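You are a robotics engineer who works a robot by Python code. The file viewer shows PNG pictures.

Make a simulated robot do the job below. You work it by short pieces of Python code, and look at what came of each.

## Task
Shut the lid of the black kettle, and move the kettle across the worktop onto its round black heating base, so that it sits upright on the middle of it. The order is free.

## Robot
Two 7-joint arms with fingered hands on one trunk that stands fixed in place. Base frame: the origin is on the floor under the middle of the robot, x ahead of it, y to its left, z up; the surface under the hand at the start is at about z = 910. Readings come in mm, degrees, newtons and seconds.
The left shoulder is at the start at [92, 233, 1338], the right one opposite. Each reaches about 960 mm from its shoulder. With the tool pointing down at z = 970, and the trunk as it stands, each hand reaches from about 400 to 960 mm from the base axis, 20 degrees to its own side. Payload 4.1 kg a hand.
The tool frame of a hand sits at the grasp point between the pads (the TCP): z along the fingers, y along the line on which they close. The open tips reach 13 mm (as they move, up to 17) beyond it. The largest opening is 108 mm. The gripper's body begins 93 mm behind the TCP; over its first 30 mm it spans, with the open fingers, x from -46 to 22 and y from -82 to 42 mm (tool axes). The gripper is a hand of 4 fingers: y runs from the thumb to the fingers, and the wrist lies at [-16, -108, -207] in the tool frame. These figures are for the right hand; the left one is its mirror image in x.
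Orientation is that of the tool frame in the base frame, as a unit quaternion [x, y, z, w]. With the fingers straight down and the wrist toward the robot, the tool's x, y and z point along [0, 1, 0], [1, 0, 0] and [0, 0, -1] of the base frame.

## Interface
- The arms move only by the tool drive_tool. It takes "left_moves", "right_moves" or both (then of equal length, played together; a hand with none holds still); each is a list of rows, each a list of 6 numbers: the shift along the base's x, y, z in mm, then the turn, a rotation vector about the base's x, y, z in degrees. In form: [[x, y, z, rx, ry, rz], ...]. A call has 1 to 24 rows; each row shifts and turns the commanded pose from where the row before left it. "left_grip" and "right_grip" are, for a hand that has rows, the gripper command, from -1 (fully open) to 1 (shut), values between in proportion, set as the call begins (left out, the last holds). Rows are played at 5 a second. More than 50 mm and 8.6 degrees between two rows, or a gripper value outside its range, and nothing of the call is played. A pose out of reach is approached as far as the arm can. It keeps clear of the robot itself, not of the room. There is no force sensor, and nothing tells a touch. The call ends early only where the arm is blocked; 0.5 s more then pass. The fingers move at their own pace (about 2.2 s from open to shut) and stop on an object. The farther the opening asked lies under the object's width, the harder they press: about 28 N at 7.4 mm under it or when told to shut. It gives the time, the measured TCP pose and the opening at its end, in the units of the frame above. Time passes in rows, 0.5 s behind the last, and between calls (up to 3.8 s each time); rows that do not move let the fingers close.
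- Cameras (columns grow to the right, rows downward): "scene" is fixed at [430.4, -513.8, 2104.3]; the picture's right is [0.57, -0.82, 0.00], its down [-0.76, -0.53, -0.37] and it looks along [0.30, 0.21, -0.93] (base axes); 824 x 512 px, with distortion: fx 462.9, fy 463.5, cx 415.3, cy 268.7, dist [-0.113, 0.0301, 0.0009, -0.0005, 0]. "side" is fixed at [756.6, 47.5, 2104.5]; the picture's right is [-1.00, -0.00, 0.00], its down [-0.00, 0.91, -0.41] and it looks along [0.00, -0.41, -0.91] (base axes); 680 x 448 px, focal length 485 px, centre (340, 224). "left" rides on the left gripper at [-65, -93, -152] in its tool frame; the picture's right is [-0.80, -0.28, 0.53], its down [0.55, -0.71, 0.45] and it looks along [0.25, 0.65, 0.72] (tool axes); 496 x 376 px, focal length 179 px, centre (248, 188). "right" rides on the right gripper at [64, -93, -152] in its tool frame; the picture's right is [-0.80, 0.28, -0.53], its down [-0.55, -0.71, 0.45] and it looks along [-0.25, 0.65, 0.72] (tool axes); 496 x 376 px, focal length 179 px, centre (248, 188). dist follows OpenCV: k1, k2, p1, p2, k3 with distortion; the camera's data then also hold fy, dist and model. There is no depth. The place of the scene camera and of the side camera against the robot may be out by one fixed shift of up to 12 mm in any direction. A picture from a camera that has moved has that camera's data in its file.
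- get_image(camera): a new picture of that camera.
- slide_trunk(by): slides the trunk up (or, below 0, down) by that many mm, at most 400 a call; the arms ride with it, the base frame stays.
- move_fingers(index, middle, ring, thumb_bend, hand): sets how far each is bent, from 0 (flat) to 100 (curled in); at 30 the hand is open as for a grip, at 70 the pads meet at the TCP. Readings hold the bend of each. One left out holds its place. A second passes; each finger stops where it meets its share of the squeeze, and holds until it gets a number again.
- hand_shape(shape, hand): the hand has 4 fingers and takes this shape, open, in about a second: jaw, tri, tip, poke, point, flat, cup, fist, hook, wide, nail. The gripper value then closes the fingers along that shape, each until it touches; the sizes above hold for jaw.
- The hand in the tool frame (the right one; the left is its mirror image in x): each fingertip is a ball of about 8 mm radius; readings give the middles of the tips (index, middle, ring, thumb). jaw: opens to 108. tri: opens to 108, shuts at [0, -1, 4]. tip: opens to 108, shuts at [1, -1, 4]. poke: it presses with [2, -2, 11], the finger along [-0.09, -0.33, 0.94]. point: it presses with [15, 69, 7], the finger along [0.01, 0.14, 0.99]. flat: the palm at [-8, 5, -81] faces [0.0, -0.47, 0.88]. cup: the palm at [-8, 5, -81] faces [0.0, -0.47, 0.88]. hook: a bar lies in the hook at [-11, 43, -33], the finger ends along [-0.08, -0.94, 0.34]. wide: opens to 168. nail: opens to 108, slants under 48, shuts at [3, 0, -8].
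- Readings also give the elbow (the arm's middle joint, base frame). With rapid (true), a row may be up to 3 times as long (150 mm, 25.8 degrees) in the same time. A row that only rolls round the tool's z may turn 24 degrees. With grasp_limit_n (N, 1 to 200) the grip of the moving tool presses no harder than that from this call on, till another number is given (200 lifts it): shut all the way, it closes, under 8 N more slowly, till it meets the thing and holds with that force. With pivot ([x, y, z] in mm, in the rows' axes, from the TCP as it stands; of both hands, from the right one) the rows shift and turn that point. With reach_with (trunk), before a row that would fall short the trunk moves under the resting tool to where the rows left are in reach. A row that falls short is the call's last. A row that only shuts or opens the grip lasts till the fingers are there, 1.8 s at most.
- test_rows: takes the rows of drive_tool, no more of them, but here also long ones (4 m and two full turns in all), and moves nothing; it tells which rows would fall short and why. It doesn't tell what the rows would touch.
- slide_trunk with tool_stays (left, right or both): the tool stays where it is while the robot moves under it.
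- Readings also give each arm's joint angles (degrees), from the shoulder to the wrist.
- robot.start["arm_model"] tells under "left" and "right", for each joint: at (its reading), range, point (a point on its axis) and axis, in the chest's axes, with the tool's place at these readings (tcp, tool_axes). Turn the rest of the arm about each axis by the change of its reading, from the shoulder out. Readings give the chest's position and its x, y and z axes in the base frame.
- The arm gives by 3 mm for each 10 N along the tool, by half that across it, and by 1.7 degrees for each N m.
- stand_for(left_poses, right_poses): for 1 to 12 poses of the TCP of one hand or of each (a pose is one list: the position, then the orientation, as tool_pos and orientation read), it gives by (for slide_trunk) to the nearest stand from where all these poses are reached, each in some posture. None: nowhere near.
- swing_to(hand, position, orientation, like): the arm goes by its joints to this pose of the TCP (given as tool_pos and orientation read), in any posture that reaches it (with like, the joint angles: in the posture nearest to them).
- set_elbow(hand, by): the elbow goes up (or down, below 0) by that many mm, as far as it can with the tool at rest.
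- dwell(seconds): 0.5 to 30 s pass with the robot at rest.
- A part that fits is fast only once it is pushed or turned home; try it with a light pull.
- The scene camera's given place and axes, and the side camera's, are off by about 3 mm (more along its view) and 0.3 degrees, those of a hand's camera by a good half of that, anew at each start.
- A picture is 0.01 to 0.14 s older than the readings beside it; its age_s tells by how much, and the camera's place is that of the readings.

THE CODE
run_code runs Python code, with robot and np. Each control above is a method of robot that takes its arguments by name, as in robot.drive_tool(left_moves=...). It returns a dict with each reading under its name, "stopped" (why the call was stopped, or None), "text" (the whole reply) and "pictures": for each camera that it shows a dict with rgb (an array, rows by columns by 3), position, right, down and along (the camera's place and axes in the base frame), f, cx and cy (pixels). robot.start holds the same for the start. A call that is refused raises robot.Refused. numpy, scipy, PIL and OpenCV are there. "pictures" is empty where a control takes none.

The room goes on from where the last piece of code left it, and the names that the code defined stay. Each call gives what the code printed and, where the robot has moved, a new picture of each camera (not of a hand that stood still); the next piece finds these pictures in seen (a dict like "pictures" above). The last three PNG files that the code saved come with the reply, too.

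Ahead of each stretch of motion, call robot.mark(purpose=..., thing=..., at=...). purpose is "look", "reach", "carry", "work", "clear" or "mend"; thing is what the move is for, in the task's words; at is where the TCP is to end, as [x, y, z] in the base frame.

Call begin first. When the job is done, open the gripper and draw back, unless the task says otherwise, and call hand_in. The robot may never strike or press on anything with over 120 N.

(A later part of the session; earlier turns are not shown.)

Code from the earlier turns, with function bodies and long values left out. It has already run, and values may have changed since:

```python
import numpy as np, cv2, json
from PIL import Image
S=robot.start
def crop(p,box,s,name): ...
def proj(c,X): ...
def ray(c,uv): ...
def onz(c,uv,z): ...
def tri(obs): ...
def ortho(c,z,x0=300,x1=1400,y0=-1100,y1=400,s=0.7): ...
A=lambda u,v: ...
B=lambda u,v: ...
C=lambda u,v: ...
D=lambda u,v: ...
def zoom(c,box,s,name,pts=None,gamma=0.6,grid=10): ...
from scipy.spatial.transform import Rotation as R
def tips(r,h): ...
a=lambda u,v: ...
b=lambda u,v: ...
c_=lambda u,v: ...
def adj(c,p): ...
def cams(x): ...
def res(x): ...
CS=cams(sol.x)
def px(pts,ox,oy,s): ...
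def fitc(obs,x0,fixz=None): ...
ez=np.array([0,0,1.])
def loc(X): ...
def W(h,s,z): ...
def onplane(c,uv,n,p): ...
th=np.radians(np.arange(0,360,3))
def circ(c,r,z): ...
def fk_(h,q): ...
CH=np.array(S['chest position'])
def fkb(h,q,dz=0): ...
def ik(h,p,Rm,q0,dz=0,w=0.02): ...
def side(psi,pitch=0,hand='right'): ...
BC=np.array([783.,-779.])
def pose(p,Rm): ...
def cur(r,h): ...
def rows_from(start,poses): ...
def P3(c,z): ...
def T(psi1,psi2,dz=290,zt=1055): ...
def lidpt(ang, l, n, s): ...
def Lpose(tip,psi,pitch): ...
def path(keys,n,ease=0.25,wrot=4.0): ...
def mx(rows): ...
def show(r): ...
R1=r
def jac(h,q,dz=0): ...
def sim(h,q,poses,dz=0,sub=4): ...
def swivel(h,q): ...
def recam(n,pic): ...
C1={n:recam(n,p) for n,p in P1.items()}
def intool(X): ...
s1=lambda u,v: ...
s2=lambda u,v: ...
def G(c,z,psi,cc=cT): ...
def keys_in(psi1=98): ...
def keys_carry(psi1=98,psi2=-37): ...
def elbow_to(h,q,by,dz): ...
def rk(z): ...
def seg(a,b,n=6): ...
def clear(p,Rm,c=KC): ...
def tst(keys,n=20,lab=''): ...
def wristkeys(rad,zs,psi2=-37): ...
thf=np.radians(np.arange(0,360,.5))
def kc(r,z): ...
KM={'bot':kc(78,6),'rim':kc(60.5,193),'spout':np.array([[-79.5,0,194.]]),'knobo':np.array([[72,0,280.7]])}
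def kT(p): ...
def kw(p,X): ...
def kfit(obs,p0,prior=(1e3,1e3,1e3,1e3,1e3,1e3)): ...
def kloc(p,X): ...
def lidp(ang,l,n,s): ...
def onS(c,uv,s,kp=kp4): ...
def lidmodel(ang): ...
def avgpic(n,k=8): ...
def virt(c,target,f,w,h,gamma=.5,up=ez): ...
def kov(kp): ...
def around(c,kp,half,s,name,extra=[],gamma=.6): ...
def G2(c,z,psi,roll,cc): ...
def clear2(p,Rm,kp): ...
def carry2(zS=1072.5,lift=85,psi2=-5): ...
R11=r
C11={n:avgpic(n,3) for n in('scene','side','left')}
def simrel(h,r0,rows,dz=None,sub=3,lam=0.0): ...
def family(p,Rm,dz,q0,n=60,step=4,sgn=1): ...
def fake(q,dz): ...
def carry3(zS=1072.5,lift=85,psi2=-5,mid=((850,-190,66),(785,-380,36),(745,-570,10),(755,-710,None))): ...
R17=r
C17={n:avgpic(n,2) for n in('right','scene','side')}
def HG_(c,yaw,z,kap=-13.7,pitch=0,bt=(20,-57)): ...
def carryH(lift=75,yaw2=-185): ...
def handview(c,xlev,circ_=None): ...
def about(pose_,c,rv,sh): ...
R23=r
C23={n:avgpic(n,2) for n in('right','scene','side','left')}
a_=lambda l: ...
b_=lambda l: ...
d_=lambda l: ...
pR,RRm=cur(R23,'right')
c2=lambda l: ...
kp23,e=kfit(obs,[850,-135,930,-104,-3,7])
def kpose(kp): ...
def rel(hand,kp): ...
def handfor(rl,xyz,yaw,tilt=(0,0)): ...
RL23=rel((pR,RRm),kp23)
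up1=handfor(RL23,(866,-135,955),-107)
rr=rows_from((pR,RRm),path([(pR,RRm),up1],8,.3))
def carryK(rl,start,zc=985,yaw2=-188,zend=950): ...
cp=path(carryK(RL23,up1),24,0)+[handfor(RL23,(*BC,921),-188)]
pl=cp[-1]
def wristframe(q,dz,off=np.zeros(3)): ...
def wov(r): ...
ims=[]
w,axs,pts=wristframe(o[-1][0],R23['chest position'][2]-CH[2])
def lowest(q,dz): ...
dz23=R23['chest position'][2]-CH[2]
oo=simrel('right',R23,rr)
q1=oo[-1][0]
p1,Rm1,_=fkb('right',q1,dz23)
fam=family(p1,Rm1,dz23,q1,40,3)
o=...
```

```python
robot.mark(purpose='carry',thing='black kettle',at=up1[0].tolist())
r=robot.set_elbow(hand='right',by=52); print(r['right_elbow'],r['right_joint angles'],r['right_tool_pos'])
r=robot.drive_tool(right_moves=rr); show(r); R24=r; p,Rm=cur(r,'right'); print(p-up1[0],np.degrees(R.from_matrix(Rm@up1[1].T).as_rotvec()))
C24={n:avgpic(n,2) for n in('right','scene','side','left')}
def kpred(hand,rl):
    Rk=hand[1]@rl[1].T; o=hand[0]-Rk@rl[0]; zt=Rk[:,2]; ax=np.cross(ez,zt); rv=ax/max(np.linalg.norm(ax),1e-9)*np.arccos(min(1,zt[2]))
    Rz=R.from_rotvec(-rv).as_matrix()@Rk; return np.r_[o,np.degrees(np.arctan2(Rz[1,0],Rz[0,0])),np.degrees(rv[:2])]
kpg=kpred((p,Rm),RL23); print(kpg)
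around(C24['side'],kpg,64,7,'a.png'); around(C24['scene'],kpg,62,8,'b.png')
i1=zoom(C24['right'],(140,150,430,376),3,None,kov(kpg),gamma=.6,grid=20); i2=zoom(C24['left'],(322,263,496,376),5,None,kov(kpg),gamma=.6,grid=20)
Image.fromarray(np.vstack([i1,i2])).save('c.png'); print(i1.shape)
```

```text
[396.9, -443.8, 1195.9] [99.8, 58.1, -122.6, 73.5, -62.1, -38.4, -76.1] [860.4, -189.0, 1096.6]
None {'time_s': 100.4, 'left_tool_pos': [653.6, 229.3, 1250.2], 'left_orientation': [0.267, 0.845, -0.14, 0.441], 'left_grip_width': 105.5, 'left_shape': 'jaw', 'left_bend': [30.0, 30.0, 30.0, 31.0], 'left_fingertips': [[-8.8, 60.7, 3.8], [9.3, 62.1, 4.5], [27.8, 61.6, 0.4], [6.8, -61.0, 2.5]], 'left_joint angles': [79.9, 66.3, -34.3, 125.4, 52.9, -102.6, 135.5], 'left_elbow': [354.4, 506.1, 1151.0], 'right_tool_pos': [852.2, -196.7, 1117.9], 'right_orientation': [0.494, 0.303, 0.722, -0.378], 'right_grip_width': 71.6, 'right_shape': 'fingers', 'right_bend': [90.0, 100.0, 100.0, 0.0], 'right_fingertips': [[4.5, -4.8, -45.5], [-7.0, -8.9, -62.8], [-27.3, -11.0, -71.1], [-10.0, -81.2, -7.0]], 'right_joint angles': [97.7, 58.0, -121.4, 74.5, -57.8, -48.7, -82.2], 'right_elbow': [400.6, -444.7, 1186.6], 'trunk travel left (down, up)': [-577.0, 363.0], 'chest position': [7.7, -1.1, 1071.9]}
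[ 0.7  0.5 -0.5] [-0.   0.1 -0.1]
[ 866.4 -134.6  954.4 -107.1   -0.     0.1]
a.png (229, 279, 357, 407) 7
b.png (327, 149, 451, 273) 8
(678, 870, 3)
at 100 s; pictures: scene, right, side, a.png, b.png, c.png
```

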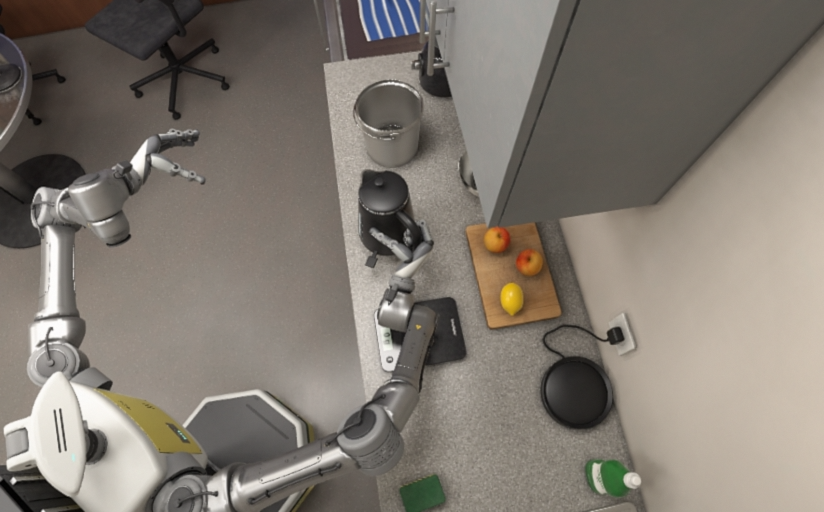

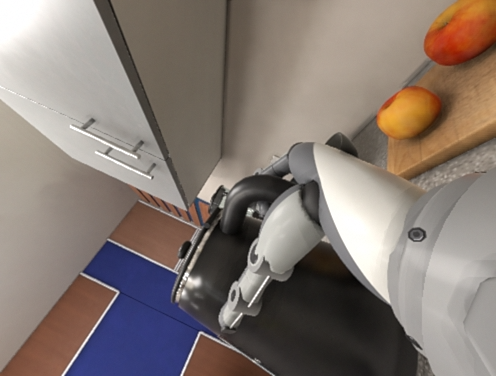

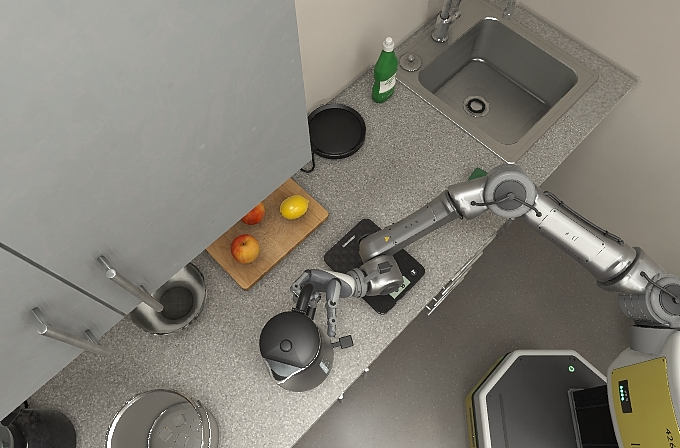

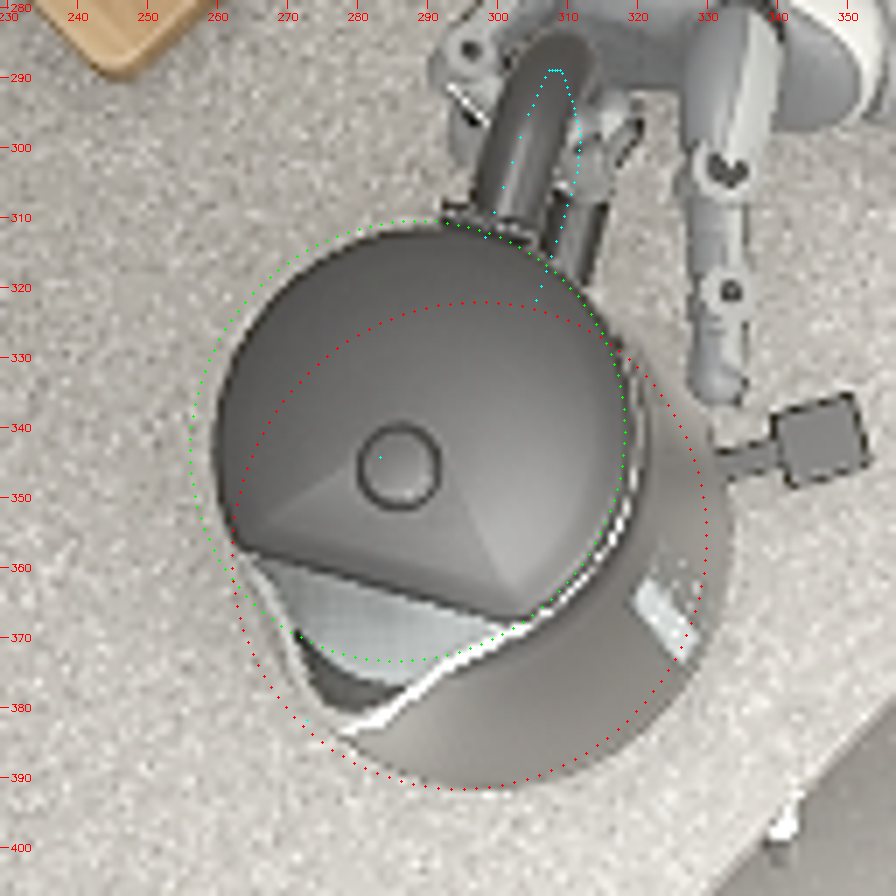

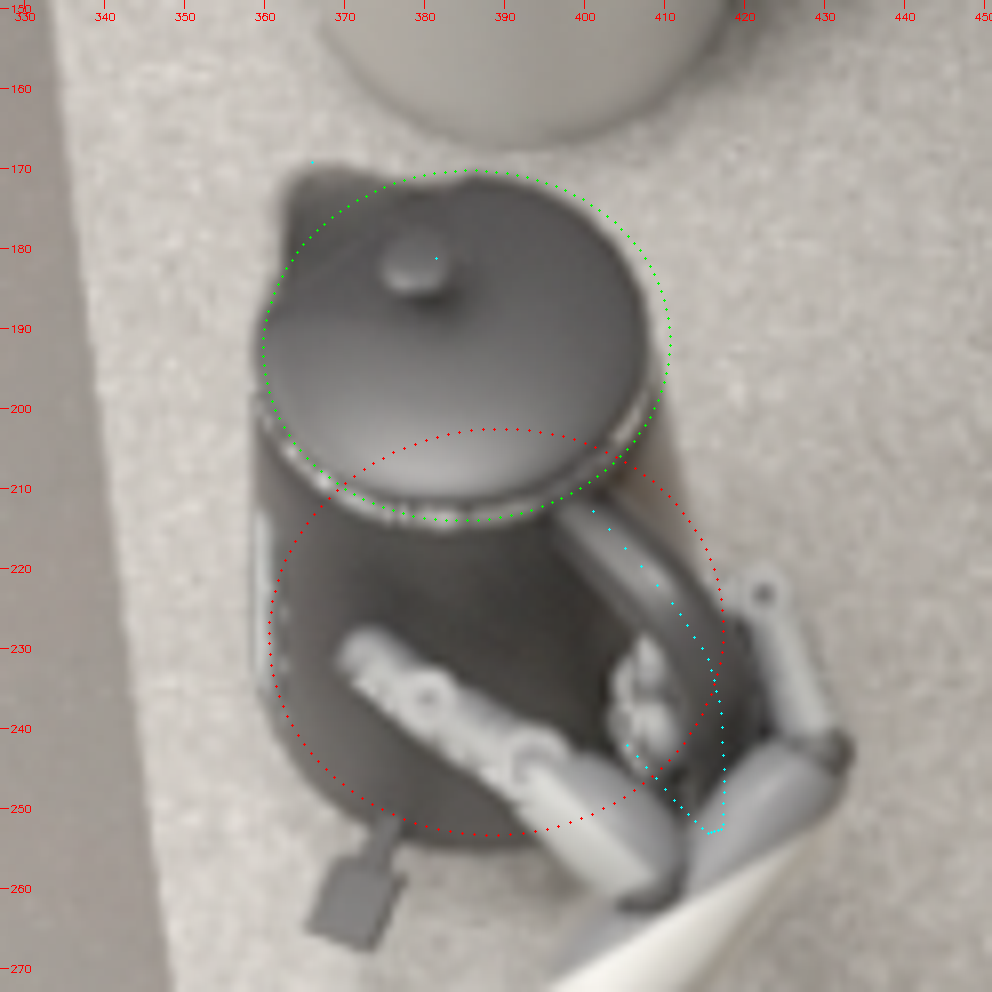

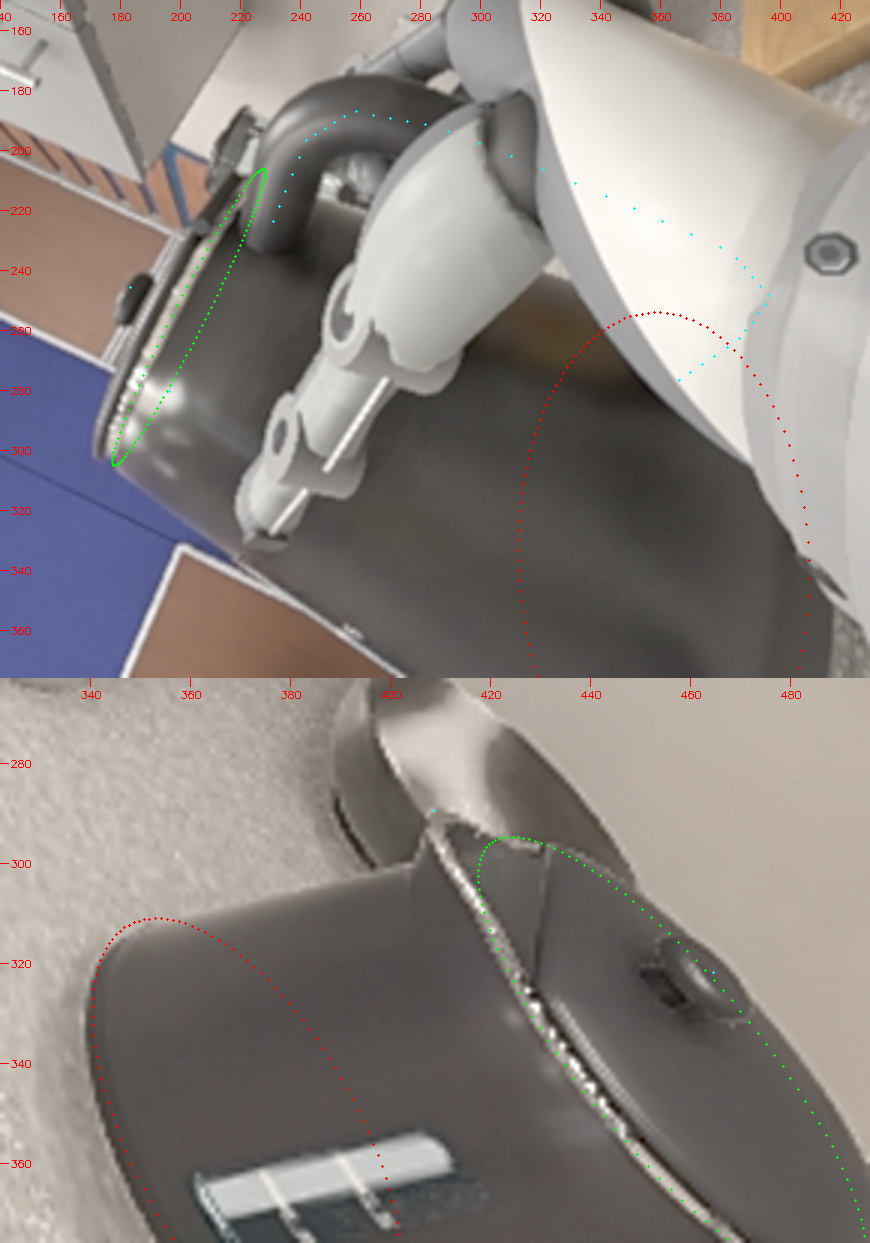

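```python
kp0=np.array([860,-134,953,-105,0,0.])
b1=around(C24['scene'],kp0,55,8,'a.png')
b2=around(C24['side'],kp0,60,8,'b.png')
im=C24['right']['rgb']; Image.fromarray(((im/255)**.7*255).astype(np.uint8)).resize((992,752),Image.BICUBIC).save('c.png')
print(KM['knob'],KM['spout'],KM['handle'])
print(RL23)
```

```text
a.png (332, 158, 442, 268) 8
b.png (236, 284, 356, 404) 8
[[-12.    0.  222.8]] [[-79.5   0.  193. ]] [[ 62.    0.  177. ]
 [ 69.8   0.  177. ]
 [ 77.6   0.  177. ]
 [ 85.4   0.  177. ]
 [ 93.2   0.  177. ]
 [100.4   0.  176.8]
 [103.9   0.  174.9]
 [107.4   0.  173.1]
 [110.9   0.  171.2]
 [114.4   0.  169.4]
 [117.4   0.  166.8]
 [118.8   0.  162.1]
 [120.2   0.  157.4]
 [121.7   0.  152.7]
 [123.1   0.  147.9]
 [124.2   0.  141.5]
 [124.6   0.  132.3]
 [125.    0.  123.1]
 [125.4   0.  113.8]
 [125.8   0.  104.6]
 [126.    0.   95.9]
 [126.    0.   87.7]
 [126.    0.   79.5]
 [126.    0.   71.3]
 [126.    0.   63.1]
 [125.    0.   57.7]
 [123.3   0.   54. ]
 [121.7   0.   50.3]
 [120.1   0.   46.6]
 [118.4   0.   42.9]
 [115.2   0.   41.2]
 [111.5   0.   40.2]
 [107.8   0.   39.2]
 [104.2   0.   38.2]
 [100.5   0.   37.1]
 [ 95.5   0.   37. ]
 [ 90.4   0.   37. ]
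 [ 85.3   0.   37. ]
 [ 80.1   0.   37. ]
 [ 75.    0.   37. ]]
(array([ 63.7,   4.3, 163.4]), array([[ 0.3,  0.3, -0.9],
       [-0.1,  1. ,  0.2],
       [ 0.9,  0.1,  0.3]]))
at 100 s; pictures: a.png, b.png, c.png
```

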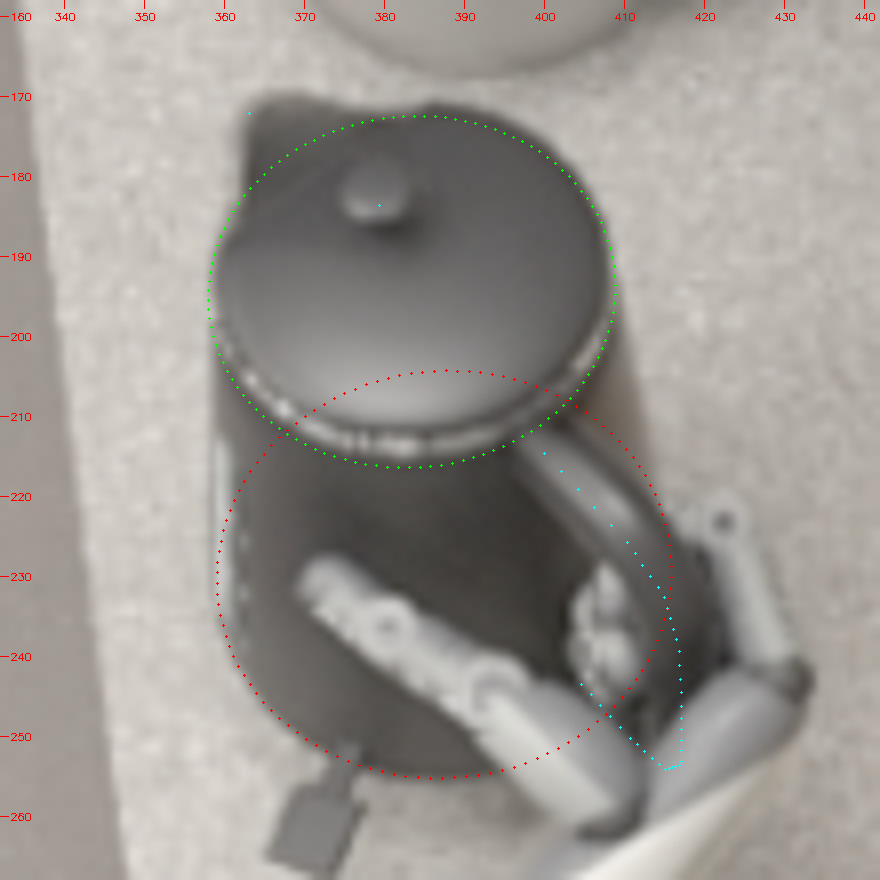

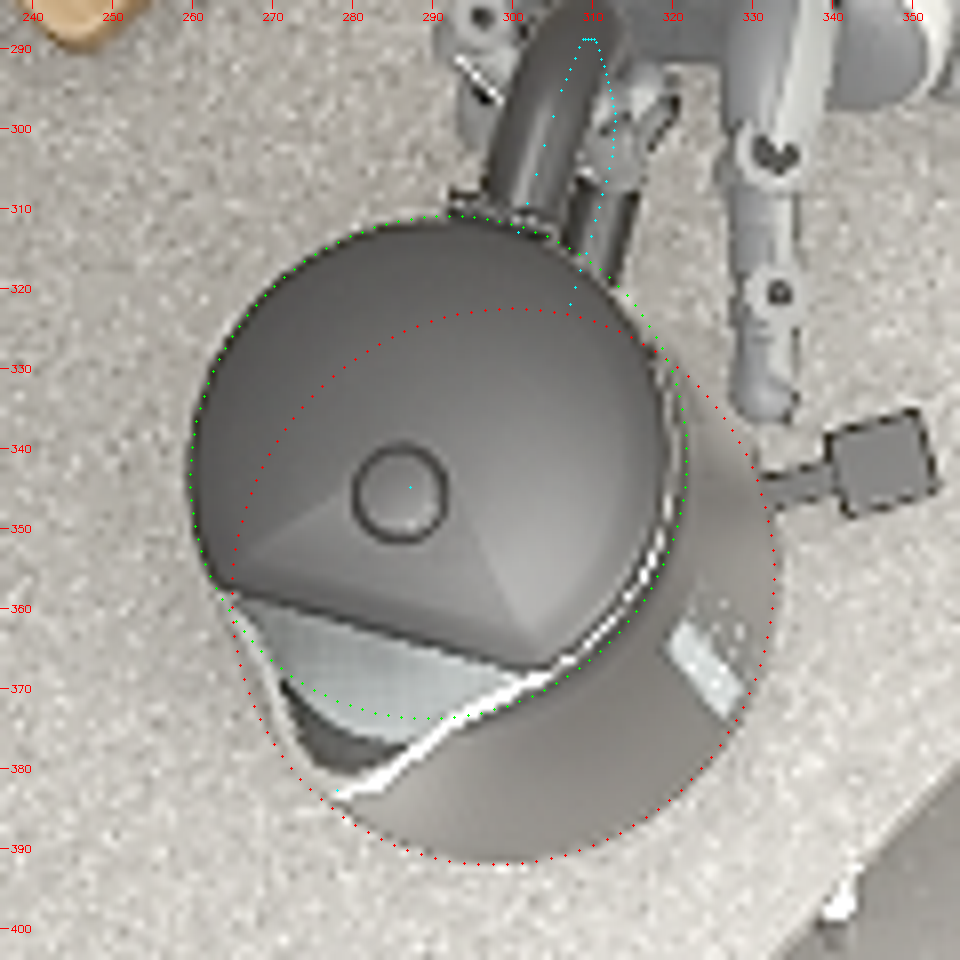

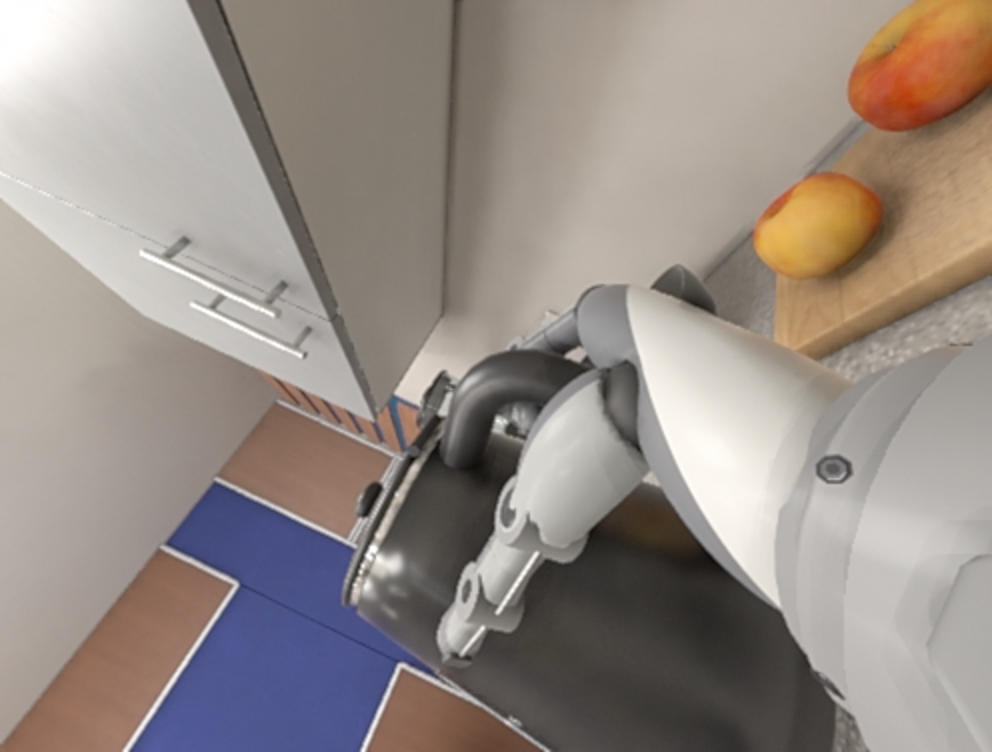

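```python
sc,sd=C24['scene'],C24['side']
obs=[(sc,'knob',px([(376,190)],332,158,8)),(sd,'knob',px([(400,494)],236,284,8)),(sd,'spout',px([(332,796)],236,284,8)),
 (sd,'bot',px([(778,570),(755,680),(700,775),(610,840),(500,865),(400,845)],236,284,8)),
 (sc,'bot',px([(222,650),(262,715),(320,757),(400,778),(460,778)],332,158,8)),
 (sd,'rim',px([(190,450),(215,350),(300,255),(420,215),(680,460),(660,560),(610,630)],236,284,8)),
 (sc,'rim',px([(210,300),(250,395),(330,450),(420,465),(490,452),(612,300),(590,210),(520,130)],332,158,8))]
kp24,e=kfit(obs,kp0); print(kp24,e)
RL=rel(cur(R24,'right'),kp24); print(RL)
st=cur(R24,'right'); dz=R24['chest position'][2]-CH[2]
for yaw2 in (-166,-170,-174):
    keys=[st]+[handfor(RL,*k) for k in [((845,-200,980),-115),((790,-370,985),-137),((745,-550,985),yaw2+14),((745,-690,977),yaw2+2),((BC[0]-4,BC[1]+4,950),yaw2)]]
    ps=path(keys,40,0.2); ps.append(handfor(RL,(BC[0],BC[1],921),yaw2)); rows=rows_from(st,ps); print(yaw2,mx(rows))
    sim=simrel('right',R24,rows)
    for i in list(range(0,41,4)):
        q,el=sim[i]; print(i,ps[i][0].round(),q.round(),el.round(),round(lowest(q,dz)), wristframe(q,dz)[0].round())
```

```text
[ 858.1 -134.2  953.7 -104.7   -0.2    1. ] 0.4686760627712243
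(array([ 63.4,   7.5, 163.8]), array([[ 0.3,  0.3, -0.9],
       [-0.2,  1. ,  0.3],
       [ 0.9,  0.1,  0.3]]))
-166 (np.float64(29.5), np.float64(2.4))
0 [ 852. -198. 1119.] [  98.   58. -121.   75.  -58.  -49.  -83.] [ 398. -444. 1188.] 982 [ 657. -303. 1034.]
4 [ 838. -231. 1136.] [  99.   63. -122.   81.  -51.  -51.  -90.] [ 377. -466. 1200.] 993 [ 635. -317. 1049.]
8 [ 810. -292. 1146.] [ 100.   70. -124.   90.  -43.  -56. -101.] [ 342. -499. 1209.] 989 [ 596. -346. 1057.]
12 [ 777. -357. 1148.] [ 101.   78. -126.   98.  -38.  -61. -109.] [ 303. -530. 1214.] 982 [ 557. -377. 1060.]
16 [ 746. -425. 1149.] [ 102.   84. -128.  102.  -35.  -65. -114.] [ 264. -554. 1213.] 977 [ 525. -412. 1060.]
20 [ 716. -497. 1149.] [ 102.   91. -129.  103.  -35.  -65. -115.] [ 221. -574. 1210.] 976 [ 498. -459. 1060.]
24 [ 694. -571. 1149.] [ 101.   96. -130.  100.  -35.  -63. -115.] [ 190. -586. 1205.] 977 [ 481. -510. 1060.]
28 [ 688. -648. 1147.] [ 100.   97. -131.   93.  -33.  -62. -113.] [ 183. -589. 1201.] 976 [ 484. -562. 1058.]
32 [ 687. -724. 1140.] [  97.   96. -132.   83.  -31.  -60. -109.] [ 192. -588. 1195.] 973 [ 493. -616. 1051.]
36 [ 710. -782. 1120.] [  90.   89. -133.   66.  -31.  -54.  -98.] [ 232. -579. 1178.] 968 [ 519. -670. 1032.]
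40 [ 723. -802. 1085.] [  84.   84. -134.   58.  -30.  -54.  -91.] [ 261. -572. 1153.] 940 [ 533. -688.  996.]
-170 (np.float64(29.5), np.float64(2.4))
0 [ 852. -198. 1119.] [  98.   58. -121.   75.  -58.  -49.  -83.] [ 398. -444. 1188.] 982 [ 657. -303. 1034.]
4 [ 838. -231. 1136.] [  99.   63. -122.   81.  -51.  -51.  -90.] [ 377. -466. 1200.] 993 [ 635. -317. 1049.]
8 [ 810. -292. 1146.] [ 100.   70. -124.   90.  -43.  -56. -101.] [ 342. -500. 1209.] 989 [ 596. -346. 1057.]
12 [ 777. -358. 1148.] [ 101.   78. -126.   98.  -38.  -61. -109.] [ 302. -530. 1214.] 982 [ 557. -378. 1060.]
16 [ 746. -425. 1149.] [ 102.   84. -128.  102.  -34.  -65. -114.] [ 264. -554. 1213.] 977 [ 525. -412. 1060.]
20 [ 715. -495. 1149.] [ 102.   91. -129.  104.  -33.  -67. -117.] [ 224. -573. 1210.] 974 [ 498. -451. 1060.]
24 [ 692. -567. 1149.] [ 101.   95. -131.  103.  -31.  -68. -119.] [ 196. -584. 1206.] 972 [ 483. -493. 1060.]
28 [ 686. -643. 1147.] [ 100.   96. -131.   96.  -28.  -67. -118.] [ 189. -587. 1202.] 972 [ 488. -543. 1058.]
32 [ 685. -719. 1140.] [  97.   95. -132.   86.  -25.  -64. -114.] [ 197. -586. 1196.] 968 [ 499. -599. 1051.]
36 [ 709. -778. 1120.] [  91.   89. -133.   70.  -25.  -58. -104.] [ 235. -578. 1180.] 960 [ 526. -653. 1032.]
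40 [ 722. -797. 1085.] [  85.   84. -134.   61.  -24.  -58.  -98.] [ 263. -570. 1156.] 933 [ 540. -672.  996.]
-174 (np.float64(29.5), np.float64(2.4))
0 [ 852. -198. 1119.] [  98.   58. -121.   75.  -58.  -49.  -83.] [ 398. -444. 1188.] 982 [ 657. -303. 1034.]
4 [ 838. -232. 1136.] [  99.   63. -122.   81.  -51.  -51.  -91.] [ 377. -466. 1200.] 993 [ 634. -318. 1049.]
8 [ 810. -293. 1146.] [ 100.   70. -124.   90.  -43.  -56. -101.] [ 341. -500. 1209.] 989 [ 596. -346. 1057.]
12 [ 777. -359. 1148.] [ 101.   78. -126.   98.  -38.  -61. -109.] [ 301. -531. 1213.] 982 [ 556. -379. 1060.]
16 [ 745. -427. 1149.] [ 102.   84. -128.  102.  -34.  -66. -114.] [ 263. -554. 1213.] 977 [ 524. -411. 1060.]
20 [ 713. -493. 1149.] [ 102.   90. -129.  106.  -30.  -70. -119.] [ 228. -571. 1211.] 972 [ 498. -442. 1060.]
24 [ 690. -562. 1149.] [ 101.   94. -130.  105.  -26.  -73. -123.] [ 204. -581. 1207.] 969 [ 486. -476. 1060.]
28 [ 685. -637. 1147.] [ 100.   95. -131.   98.  -23.  -72. -122.] [ 197. -584. 1203.] 968 [ 494. -525. 1058.]
32 [ 684. -714. 1140.] [  97.   94. -132.   88.  -20.  -69. -119.] [ 204. -584. 1197.] 964 [ 507. -582. 1051.]
36 [ 708. -774. 1120.] [  92.   88. -133.   72.  -19.  -62. -110.] [ 239. -575. 1181.] 954 [ 534. -637. 1032.]
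40 [ 721. -793. 1085.] [  86.   83. -134.   64.  -18.  -61. -103.] [ 267. -568. 1158.] 925 [ 548. -655.  996.]
at 100 s; pictures: none, as the robot has not moved
```

```python
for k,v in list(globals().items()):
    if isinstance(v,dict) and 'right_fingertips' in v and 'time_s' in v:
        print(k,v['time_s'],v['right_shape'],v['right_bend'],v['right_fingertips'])
bot=np.array([638,-925.])
for yaw2 in (-162,-166,-170):
    p,Rm=handfor(RL,(BC[0],BC[1],921),yaw2)
    print(yaw2,p.round(),Rm.round(2))
    for nm,t in dict(kn_i=(9,45,-84),kn_r=(-28,45,-84),mid=(0,70,-50),tip30=(0,61,4),tip15=(0,92,-4),flat=(0,114,-21),flat_r=(-28,114,-21)).items():
        w=p+Rm@np.array(t); print('   ',nm,w.round(),round(np.linalg.norm(w[:2]-bot)-38))
    print('  bottle in tool',(Rm.T@(np.r_[bot,1050]-p)).round(),' kettle axis in tool',(Rm.T@(np.r_[BC,1046]-p)).round())
im=C24['scene']['rgb']; Image.fromarray(((im/255)**.8*255).astype(np.uint8)).resize((1648,1024),Image.BICUBIC).save('a.png')
```

```text
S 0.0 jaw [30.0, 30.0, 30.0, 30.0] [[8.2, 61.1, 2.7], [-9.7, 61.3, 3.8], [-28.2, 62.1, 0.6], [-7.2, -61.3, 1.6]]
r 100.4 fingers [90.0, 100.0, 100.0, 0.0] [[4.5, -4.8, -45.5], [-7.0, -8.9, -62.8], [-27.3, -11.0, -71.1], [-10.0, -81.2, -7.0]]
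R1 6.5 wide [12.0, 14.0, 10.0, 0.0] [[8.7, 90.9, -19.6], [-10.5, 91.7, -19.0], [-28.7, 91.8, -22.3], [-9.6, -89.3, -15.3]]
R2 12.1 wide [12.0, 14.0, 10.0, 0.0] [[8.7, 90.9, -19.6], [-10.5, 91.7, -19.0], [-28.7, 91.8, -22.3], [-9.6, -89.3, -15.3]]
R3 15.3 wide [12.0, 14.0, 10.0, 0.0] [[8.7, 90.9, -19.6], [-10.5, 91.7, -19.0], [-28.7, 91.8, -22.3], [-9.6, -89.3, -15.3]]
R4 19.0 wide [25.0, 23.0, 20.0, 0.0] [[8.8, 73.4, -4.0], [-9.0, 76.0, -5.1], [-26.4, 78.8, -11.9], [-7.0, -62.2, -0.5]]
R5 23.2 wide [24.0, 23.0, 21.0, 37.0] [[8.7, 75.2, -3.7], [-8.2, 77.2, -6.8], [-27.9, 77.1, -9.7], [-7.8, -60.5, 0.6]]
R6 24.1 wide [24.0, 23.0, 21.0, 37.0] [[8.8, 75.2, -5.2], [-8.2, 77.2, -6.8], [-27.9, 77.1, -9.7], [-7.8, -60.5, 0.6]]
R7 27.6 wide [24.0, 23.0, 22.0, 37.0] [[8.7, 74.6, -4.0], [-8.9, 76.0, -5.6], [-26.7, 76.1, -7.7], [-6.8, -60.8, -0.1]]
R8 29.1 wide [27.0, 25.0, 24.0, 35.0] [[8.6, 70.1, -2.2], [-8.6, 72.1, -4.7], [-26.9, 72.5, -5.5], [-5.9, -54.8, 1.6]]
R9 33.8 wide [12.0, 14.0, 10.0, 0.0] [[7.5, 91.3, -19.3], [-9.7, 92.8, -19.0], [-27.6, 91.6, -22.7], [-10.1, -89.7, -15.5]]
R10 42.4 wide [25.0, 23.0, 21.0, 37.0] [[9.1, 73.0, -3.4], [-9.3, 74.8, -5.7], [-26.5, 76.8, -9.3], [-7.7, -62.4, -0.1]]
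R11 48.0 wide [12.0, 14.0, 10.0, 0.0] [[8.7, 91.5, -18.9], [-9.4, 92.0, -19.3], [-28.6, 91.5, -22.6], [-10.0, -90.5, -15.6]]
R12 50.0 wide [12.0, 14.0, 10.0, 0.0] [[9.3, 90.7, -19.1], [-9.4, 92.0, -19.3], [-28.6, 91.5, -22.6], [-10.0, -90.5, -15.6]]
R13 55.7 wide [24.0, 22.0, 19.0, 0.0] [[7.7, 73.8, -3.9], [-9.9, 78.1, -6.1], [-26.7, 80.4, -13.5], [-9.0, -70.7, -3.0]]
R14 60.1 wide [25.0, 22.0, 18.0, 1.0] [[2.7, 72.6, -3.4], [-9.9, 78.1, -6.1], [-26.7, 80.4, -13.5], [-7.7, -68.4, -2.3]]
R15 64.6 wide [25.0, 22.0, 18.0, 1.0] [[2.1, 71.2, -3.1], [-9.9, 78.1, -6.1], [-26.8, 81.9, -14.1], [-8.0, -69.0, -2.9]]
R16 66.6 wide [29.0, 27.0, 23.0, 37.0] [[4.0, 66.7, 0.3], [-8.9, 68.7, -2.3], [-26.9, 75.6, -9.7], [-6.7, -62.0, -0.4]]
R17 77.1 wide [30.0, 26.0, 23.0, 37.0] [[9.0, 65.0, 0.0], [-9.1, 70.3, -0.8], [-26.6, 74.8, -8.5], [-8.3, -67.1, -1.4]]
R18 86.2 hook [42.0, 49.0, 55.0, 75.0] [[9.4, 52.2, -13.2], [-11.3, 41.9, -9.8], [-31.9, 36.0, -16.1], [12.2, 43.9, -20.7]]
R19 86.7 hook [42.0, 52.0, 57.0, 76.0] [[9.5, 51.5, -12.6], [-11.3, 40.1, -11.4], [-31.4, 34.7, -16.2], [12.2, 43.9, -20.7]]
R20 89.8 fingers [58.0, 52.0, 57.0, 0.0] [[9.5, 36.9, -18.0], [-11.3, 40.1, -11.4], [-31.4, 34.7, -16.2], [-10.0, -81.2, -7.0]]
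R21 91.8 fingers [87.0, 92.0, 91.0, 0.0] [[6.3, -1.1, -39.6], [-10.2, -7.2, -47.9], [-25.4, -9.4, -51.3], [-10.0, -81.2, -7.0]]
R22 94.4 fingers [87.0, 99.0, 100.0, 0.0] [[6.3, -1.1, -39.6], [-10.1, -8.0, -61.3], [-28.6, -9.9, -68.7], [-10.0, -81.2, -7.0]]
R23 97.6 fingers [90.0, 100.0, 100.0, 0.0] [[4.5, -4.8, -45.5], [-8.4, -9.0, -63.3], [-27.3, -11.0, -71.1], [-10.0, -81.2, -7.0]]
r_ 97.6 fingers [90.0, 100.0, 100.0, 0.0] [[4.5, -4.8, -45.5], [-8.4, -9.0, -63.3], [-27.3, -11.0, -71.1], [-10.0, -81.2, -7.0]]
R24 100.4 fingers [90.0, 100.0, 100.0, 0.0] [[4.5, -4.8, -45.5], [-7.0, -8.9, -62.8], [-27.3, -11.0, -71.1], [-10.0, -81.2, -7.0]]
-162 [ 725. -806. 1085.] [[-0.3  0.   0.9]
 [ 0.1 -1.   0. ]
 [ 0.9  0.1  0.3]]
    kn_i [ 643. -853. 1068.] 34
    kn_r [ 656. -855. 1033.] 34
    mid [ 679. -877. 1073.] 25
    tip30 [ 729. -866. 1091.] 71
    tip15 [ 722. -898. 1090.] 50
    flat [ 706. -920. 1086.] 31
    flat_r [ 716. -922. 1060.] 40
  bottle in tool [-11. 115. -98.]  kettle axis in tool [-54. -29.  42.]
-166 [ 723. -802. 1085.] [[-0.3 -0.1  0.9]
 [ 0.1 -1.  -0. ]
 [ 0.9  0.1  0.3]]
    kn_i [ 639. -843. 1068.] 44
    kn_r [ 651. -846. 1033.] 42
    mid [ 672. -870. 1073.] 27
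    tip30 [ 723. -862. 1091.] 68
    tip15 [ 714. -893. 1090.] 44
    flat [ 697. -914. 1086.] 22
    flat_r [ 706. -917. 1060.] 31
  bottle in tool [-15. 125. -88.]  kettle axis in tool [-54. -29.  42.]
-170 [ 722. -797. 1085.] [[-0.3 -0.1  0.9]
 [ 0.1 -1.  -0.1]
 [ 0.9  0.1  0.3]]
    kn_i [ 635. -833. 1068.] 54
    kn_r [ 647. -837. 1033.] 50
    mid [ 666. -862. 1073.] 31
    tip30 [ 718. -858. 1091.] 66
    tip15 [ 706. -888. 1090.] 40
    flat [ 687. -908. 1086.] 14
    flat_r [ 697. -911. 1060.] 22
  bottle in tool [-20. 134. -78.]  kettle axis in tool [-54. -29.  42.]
at 100 s; pictures: a.png
```

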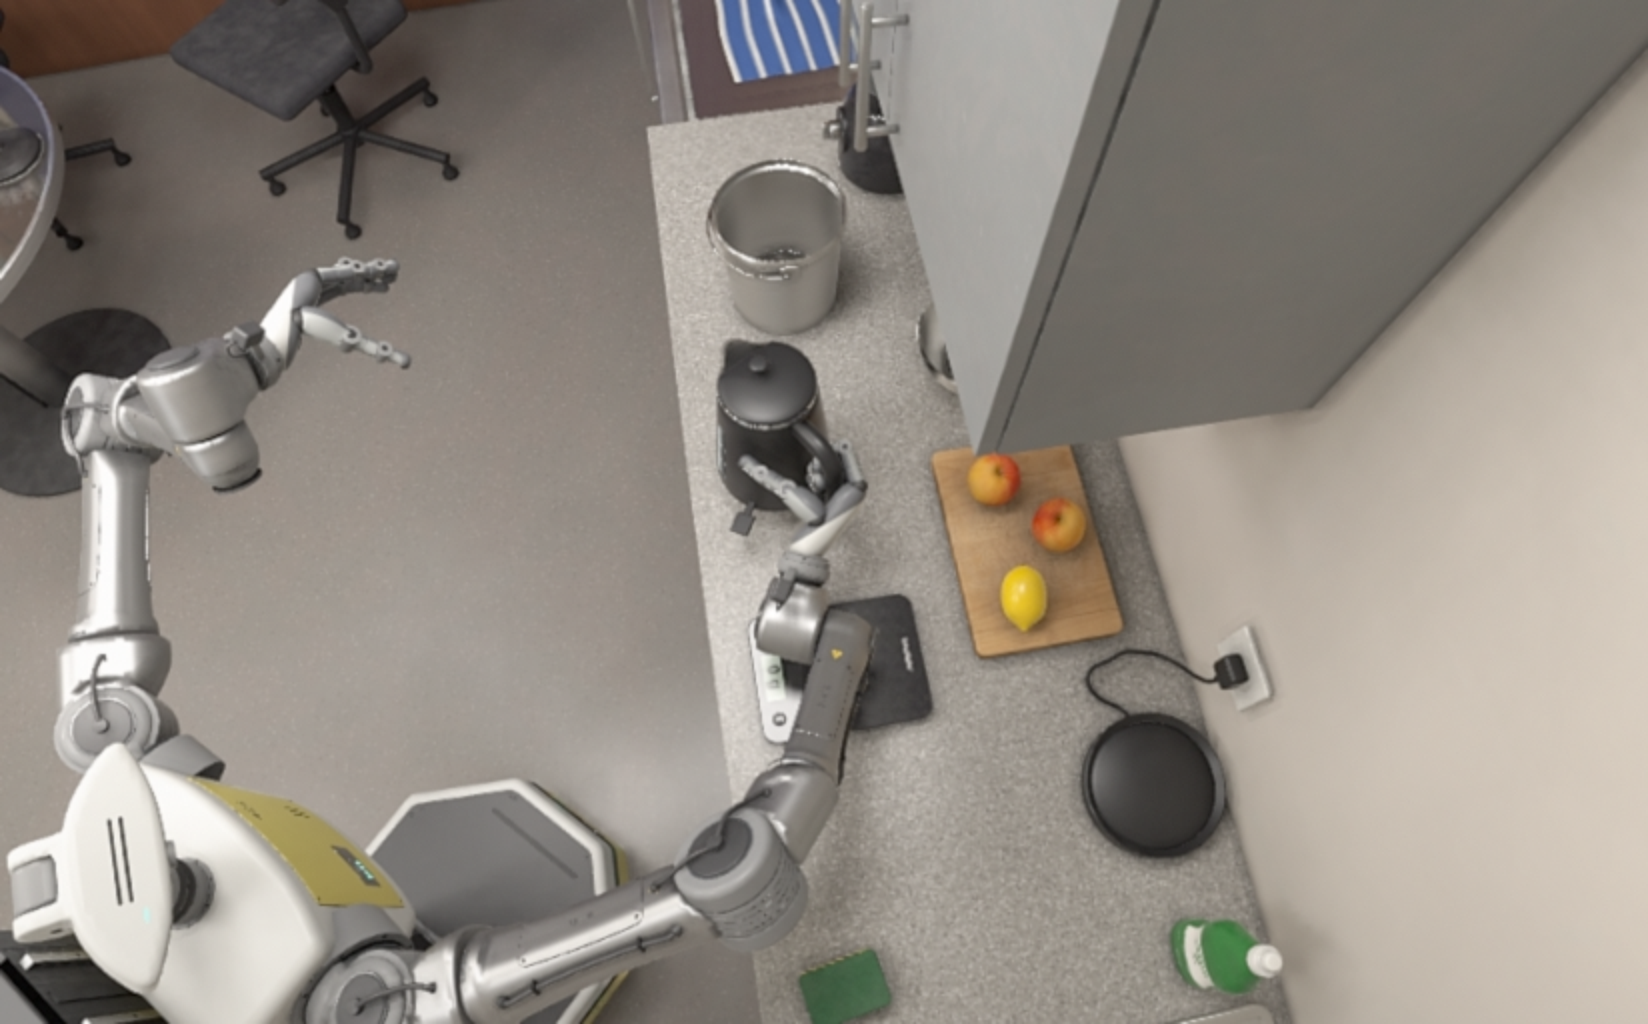

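```python
yaw2=-169
keys=[st]+[handfor(RL,*k) for k in [((842,-200,980),-115),((790,-370,985),-137),((745,-550,985),yaw2+12),((748,-690,977),yaw2+2),((BC[0]-3,BC[1]+3,950),yaw2)]]
ps=path(keys,24,0.25); rows=rows_from(st,ps); print(mx(rows))
lem=onz(sc,(512,298),960); ap=onz(sc,(497,240),970); print(lem,ap)
o,d=sc['position'],ray(sc,(612,335))
if isinstance(d,tuple): d=d[1]
t=(1699-45-(o[0]-o[1]))/(d[0]-d[1]); print('plug',o+t*d)
sim=simrel('right',R24,rows)
for i in range(0,24,2):
    k=kpred(ps[i],RL); q,el=sim[i]
    print(i,k.round(),round(np.linalg.norm(k[:2]-lem[:2])),round(np.linalg.norm(k[:2]-ap[:2])),q.round(),el.round(),round(lowest(q,dz)))
print(robot.test_rows(right_moves=rows)['text'])
```

```text
(np.float64(34.9), np.float64(4.0))
[ 886.1 -515.9  960. ] [1000.6 -398.3  970. ]
plug [ 898.9 -755.1 1071.6]
0 [ 857. -138.  956. -105.   -0.    1.] 379 298 [  98.   59. -121.   75.  -57.  -49.  -83.] [ 397. -446. 1189.] 983
2 [ 851. -164.  969. -109.   -0.    1.] 354 278 [  99.   62. -122.   81.  -52.  -50.  -90.] [ 380. -464. 1198.] 991
4 [ 838. -213.  981. -117.   -0.   -0.] 307 247 [ 100.   68. -123.   88.  -45.  -54.  -99.] [ 351. -491. 1208.] 991
6 [ 819. -273.  983. -125.   -0.    0.] 252 221 [ 101.   75. -125.   95.  -40.  -59. -106.] [ 318. -519. 1212.] 984
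8 [ 800. -336.  985. -133.   -0.    0.] 199 210 [ 101.   81. -127.  100.  -36.  -63. -112.] [ 284. -542. 1214.] 980
10 [ 780. -401.  985. -141.   -0.    0.] 156 220 [ 102.   86. -128.  103.  -34.  -66. -115.] [ 251. -560. 1213.] 976
12 [ 758. -467.  985. -148.   -0.   -0.] 137 252 [ 102.   92. -130.  105.  -32.  -68. -118.] [ 218. -575. 1210.] 973
14 [ 745. -536.  985. -156.    0.   -0.] 143 290 [ 101.   95. -131.  103.  -29.  -69. -120.] [ 196. -584. 1206.] 971
16 [ 746. -609.  983. -161.   -0.    0.] 168 330 [ 100.   96. -131.   96.  -28.  -67. -118.] [ 191. -586. 1203.] 972
18 [ 748. -682.  978. -166.   -0.   -0.] 217 380 [  98.   95. -132.   87.  -26.  -64. -114.] [ 196. -586. 1198.] 970
20 [ 761. -740.  965. -168.   -0.   -0.] 256 417 [  93.   91. -133.   75.  -27.  -59. -106.] [ 220. -582. 1187.] 965
22 [ 778. -772.  952. -169.    0.   -0.] 278 435 [  89.   87. -134.   65.  -26.  -55. -100.] [ 246. -575. 1173.] 960
every row is in reach
right fingertips at the last pose, as now bent (base frame): [[676.0, -788.0, 1103.0], [664.0, -783.0, 1085.0], [663.0, -782.0, 1064.0], [725.0, -716.0, 1096.0]]
at 100 s; pictures: scene, side
```

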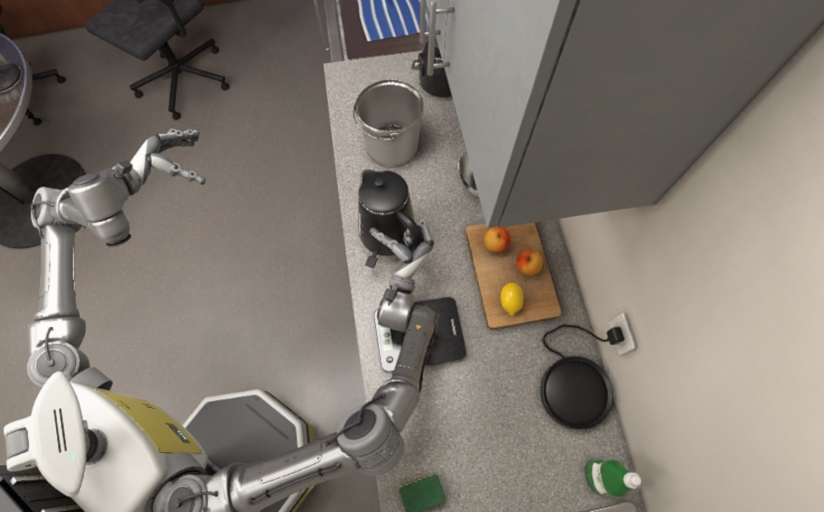

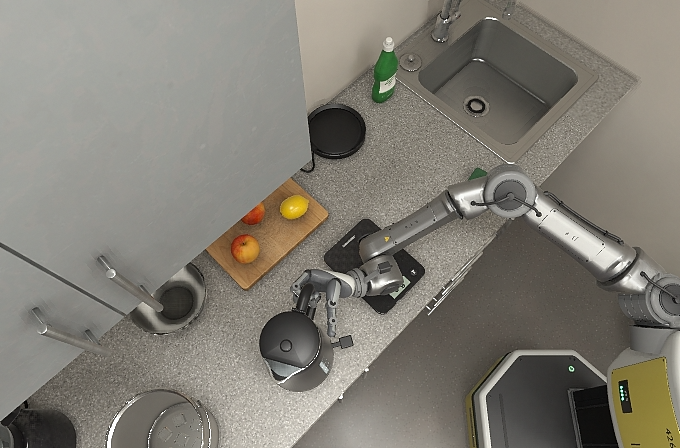

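```python
pe=handfor(RL,(BC[0],BC[1],921),yaw2)[0]
robot.mark(purpose='carry',thing='black kettle',at=[float(v) for v in pe.round()])
R25=robot.drive_tool(right_moves=rows); print(R25['text'])
C25={n:avgpic(n) for n in ('scene','side','right')}
kpg=kpred(cur(R25,'right'),RL); print(kpg)
bs=[(np.c_[BC[0]+92*np.cos(thf),BC[1]+92*np.sin(thf),np.full(len(thf),928)][::6],(255,255,0))]
around(C25['scene'],kpg,65,7,'a.png',bs); around(C25['side'],kpg,60,8,'b.png',bs)
im=C25['right']['rgb']; Image.fromarray(((im/255)**.7*255).astype(np.uint8)).resize((992,752),Image.BICUBIC).save('c.png')
```

```text
time_s: 106.7
left_tool_pos: [653.1, 227.2, 1249.7]
left_orientation: [0.268, 0.846, -0.138, 0.44]
left_grip_width: 105.5
left_shape: jaw
left_bend: [30.0, 30.0, 30.0, 31.0]
left_fingertips: [[-8.8, 60.7, 3.8], [9.3, 62.1, 4.5], [27.8, 61.6, 0.4], [6.8, -61.0, 2.5]]
left_joint angles: [80.4, 66.6, -34.5, 124.8, 53.4, -102.3, 135.3]
left_elbow: [354.0, 505.7, 1152.2]
right_tool_pos: [719.4, -796.5, 1114.1]
right_orientation: [0.573, -0.004, 0.817, 0.068]
right_grip_width: 71.5
right_shape: fingers
right_bend: [90.0, 100.0, 100.0, 0.0]
right_fingertips: [[4.5, -4.8, -45.5], [-6.6, -8.2, -64.0], [-27.3, -11.0, -71.1], [-10.0, -81.2, -7.0]]
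right_joint angles: [80.9, 87.8, -120.1, 63.1, -27.9, -53.3, -104.2]
right_elbow: [241.0, -582.9, 1148.6]
right joints allow a turn about the tool's z of: [60.0, -60.0]
trunk travel left (down, up): [-577.0, 363.0]
chest position: [6.7, -4.1, 1067.9]
chest axes: [[1.0, 0.0, -0.0057], [0.0, 1.0, 0.0032], [0.0057, -0.0032, 1.0]]
[ 780.9 -776.4  950.7 -169.2    0.3   -0.2]
a.png (529, 323, 659, 453) 7
b.png (278, 40, 398, 160) 8
at 107 s; pictures: scene, right, side, a.png, b.png, c.png
```

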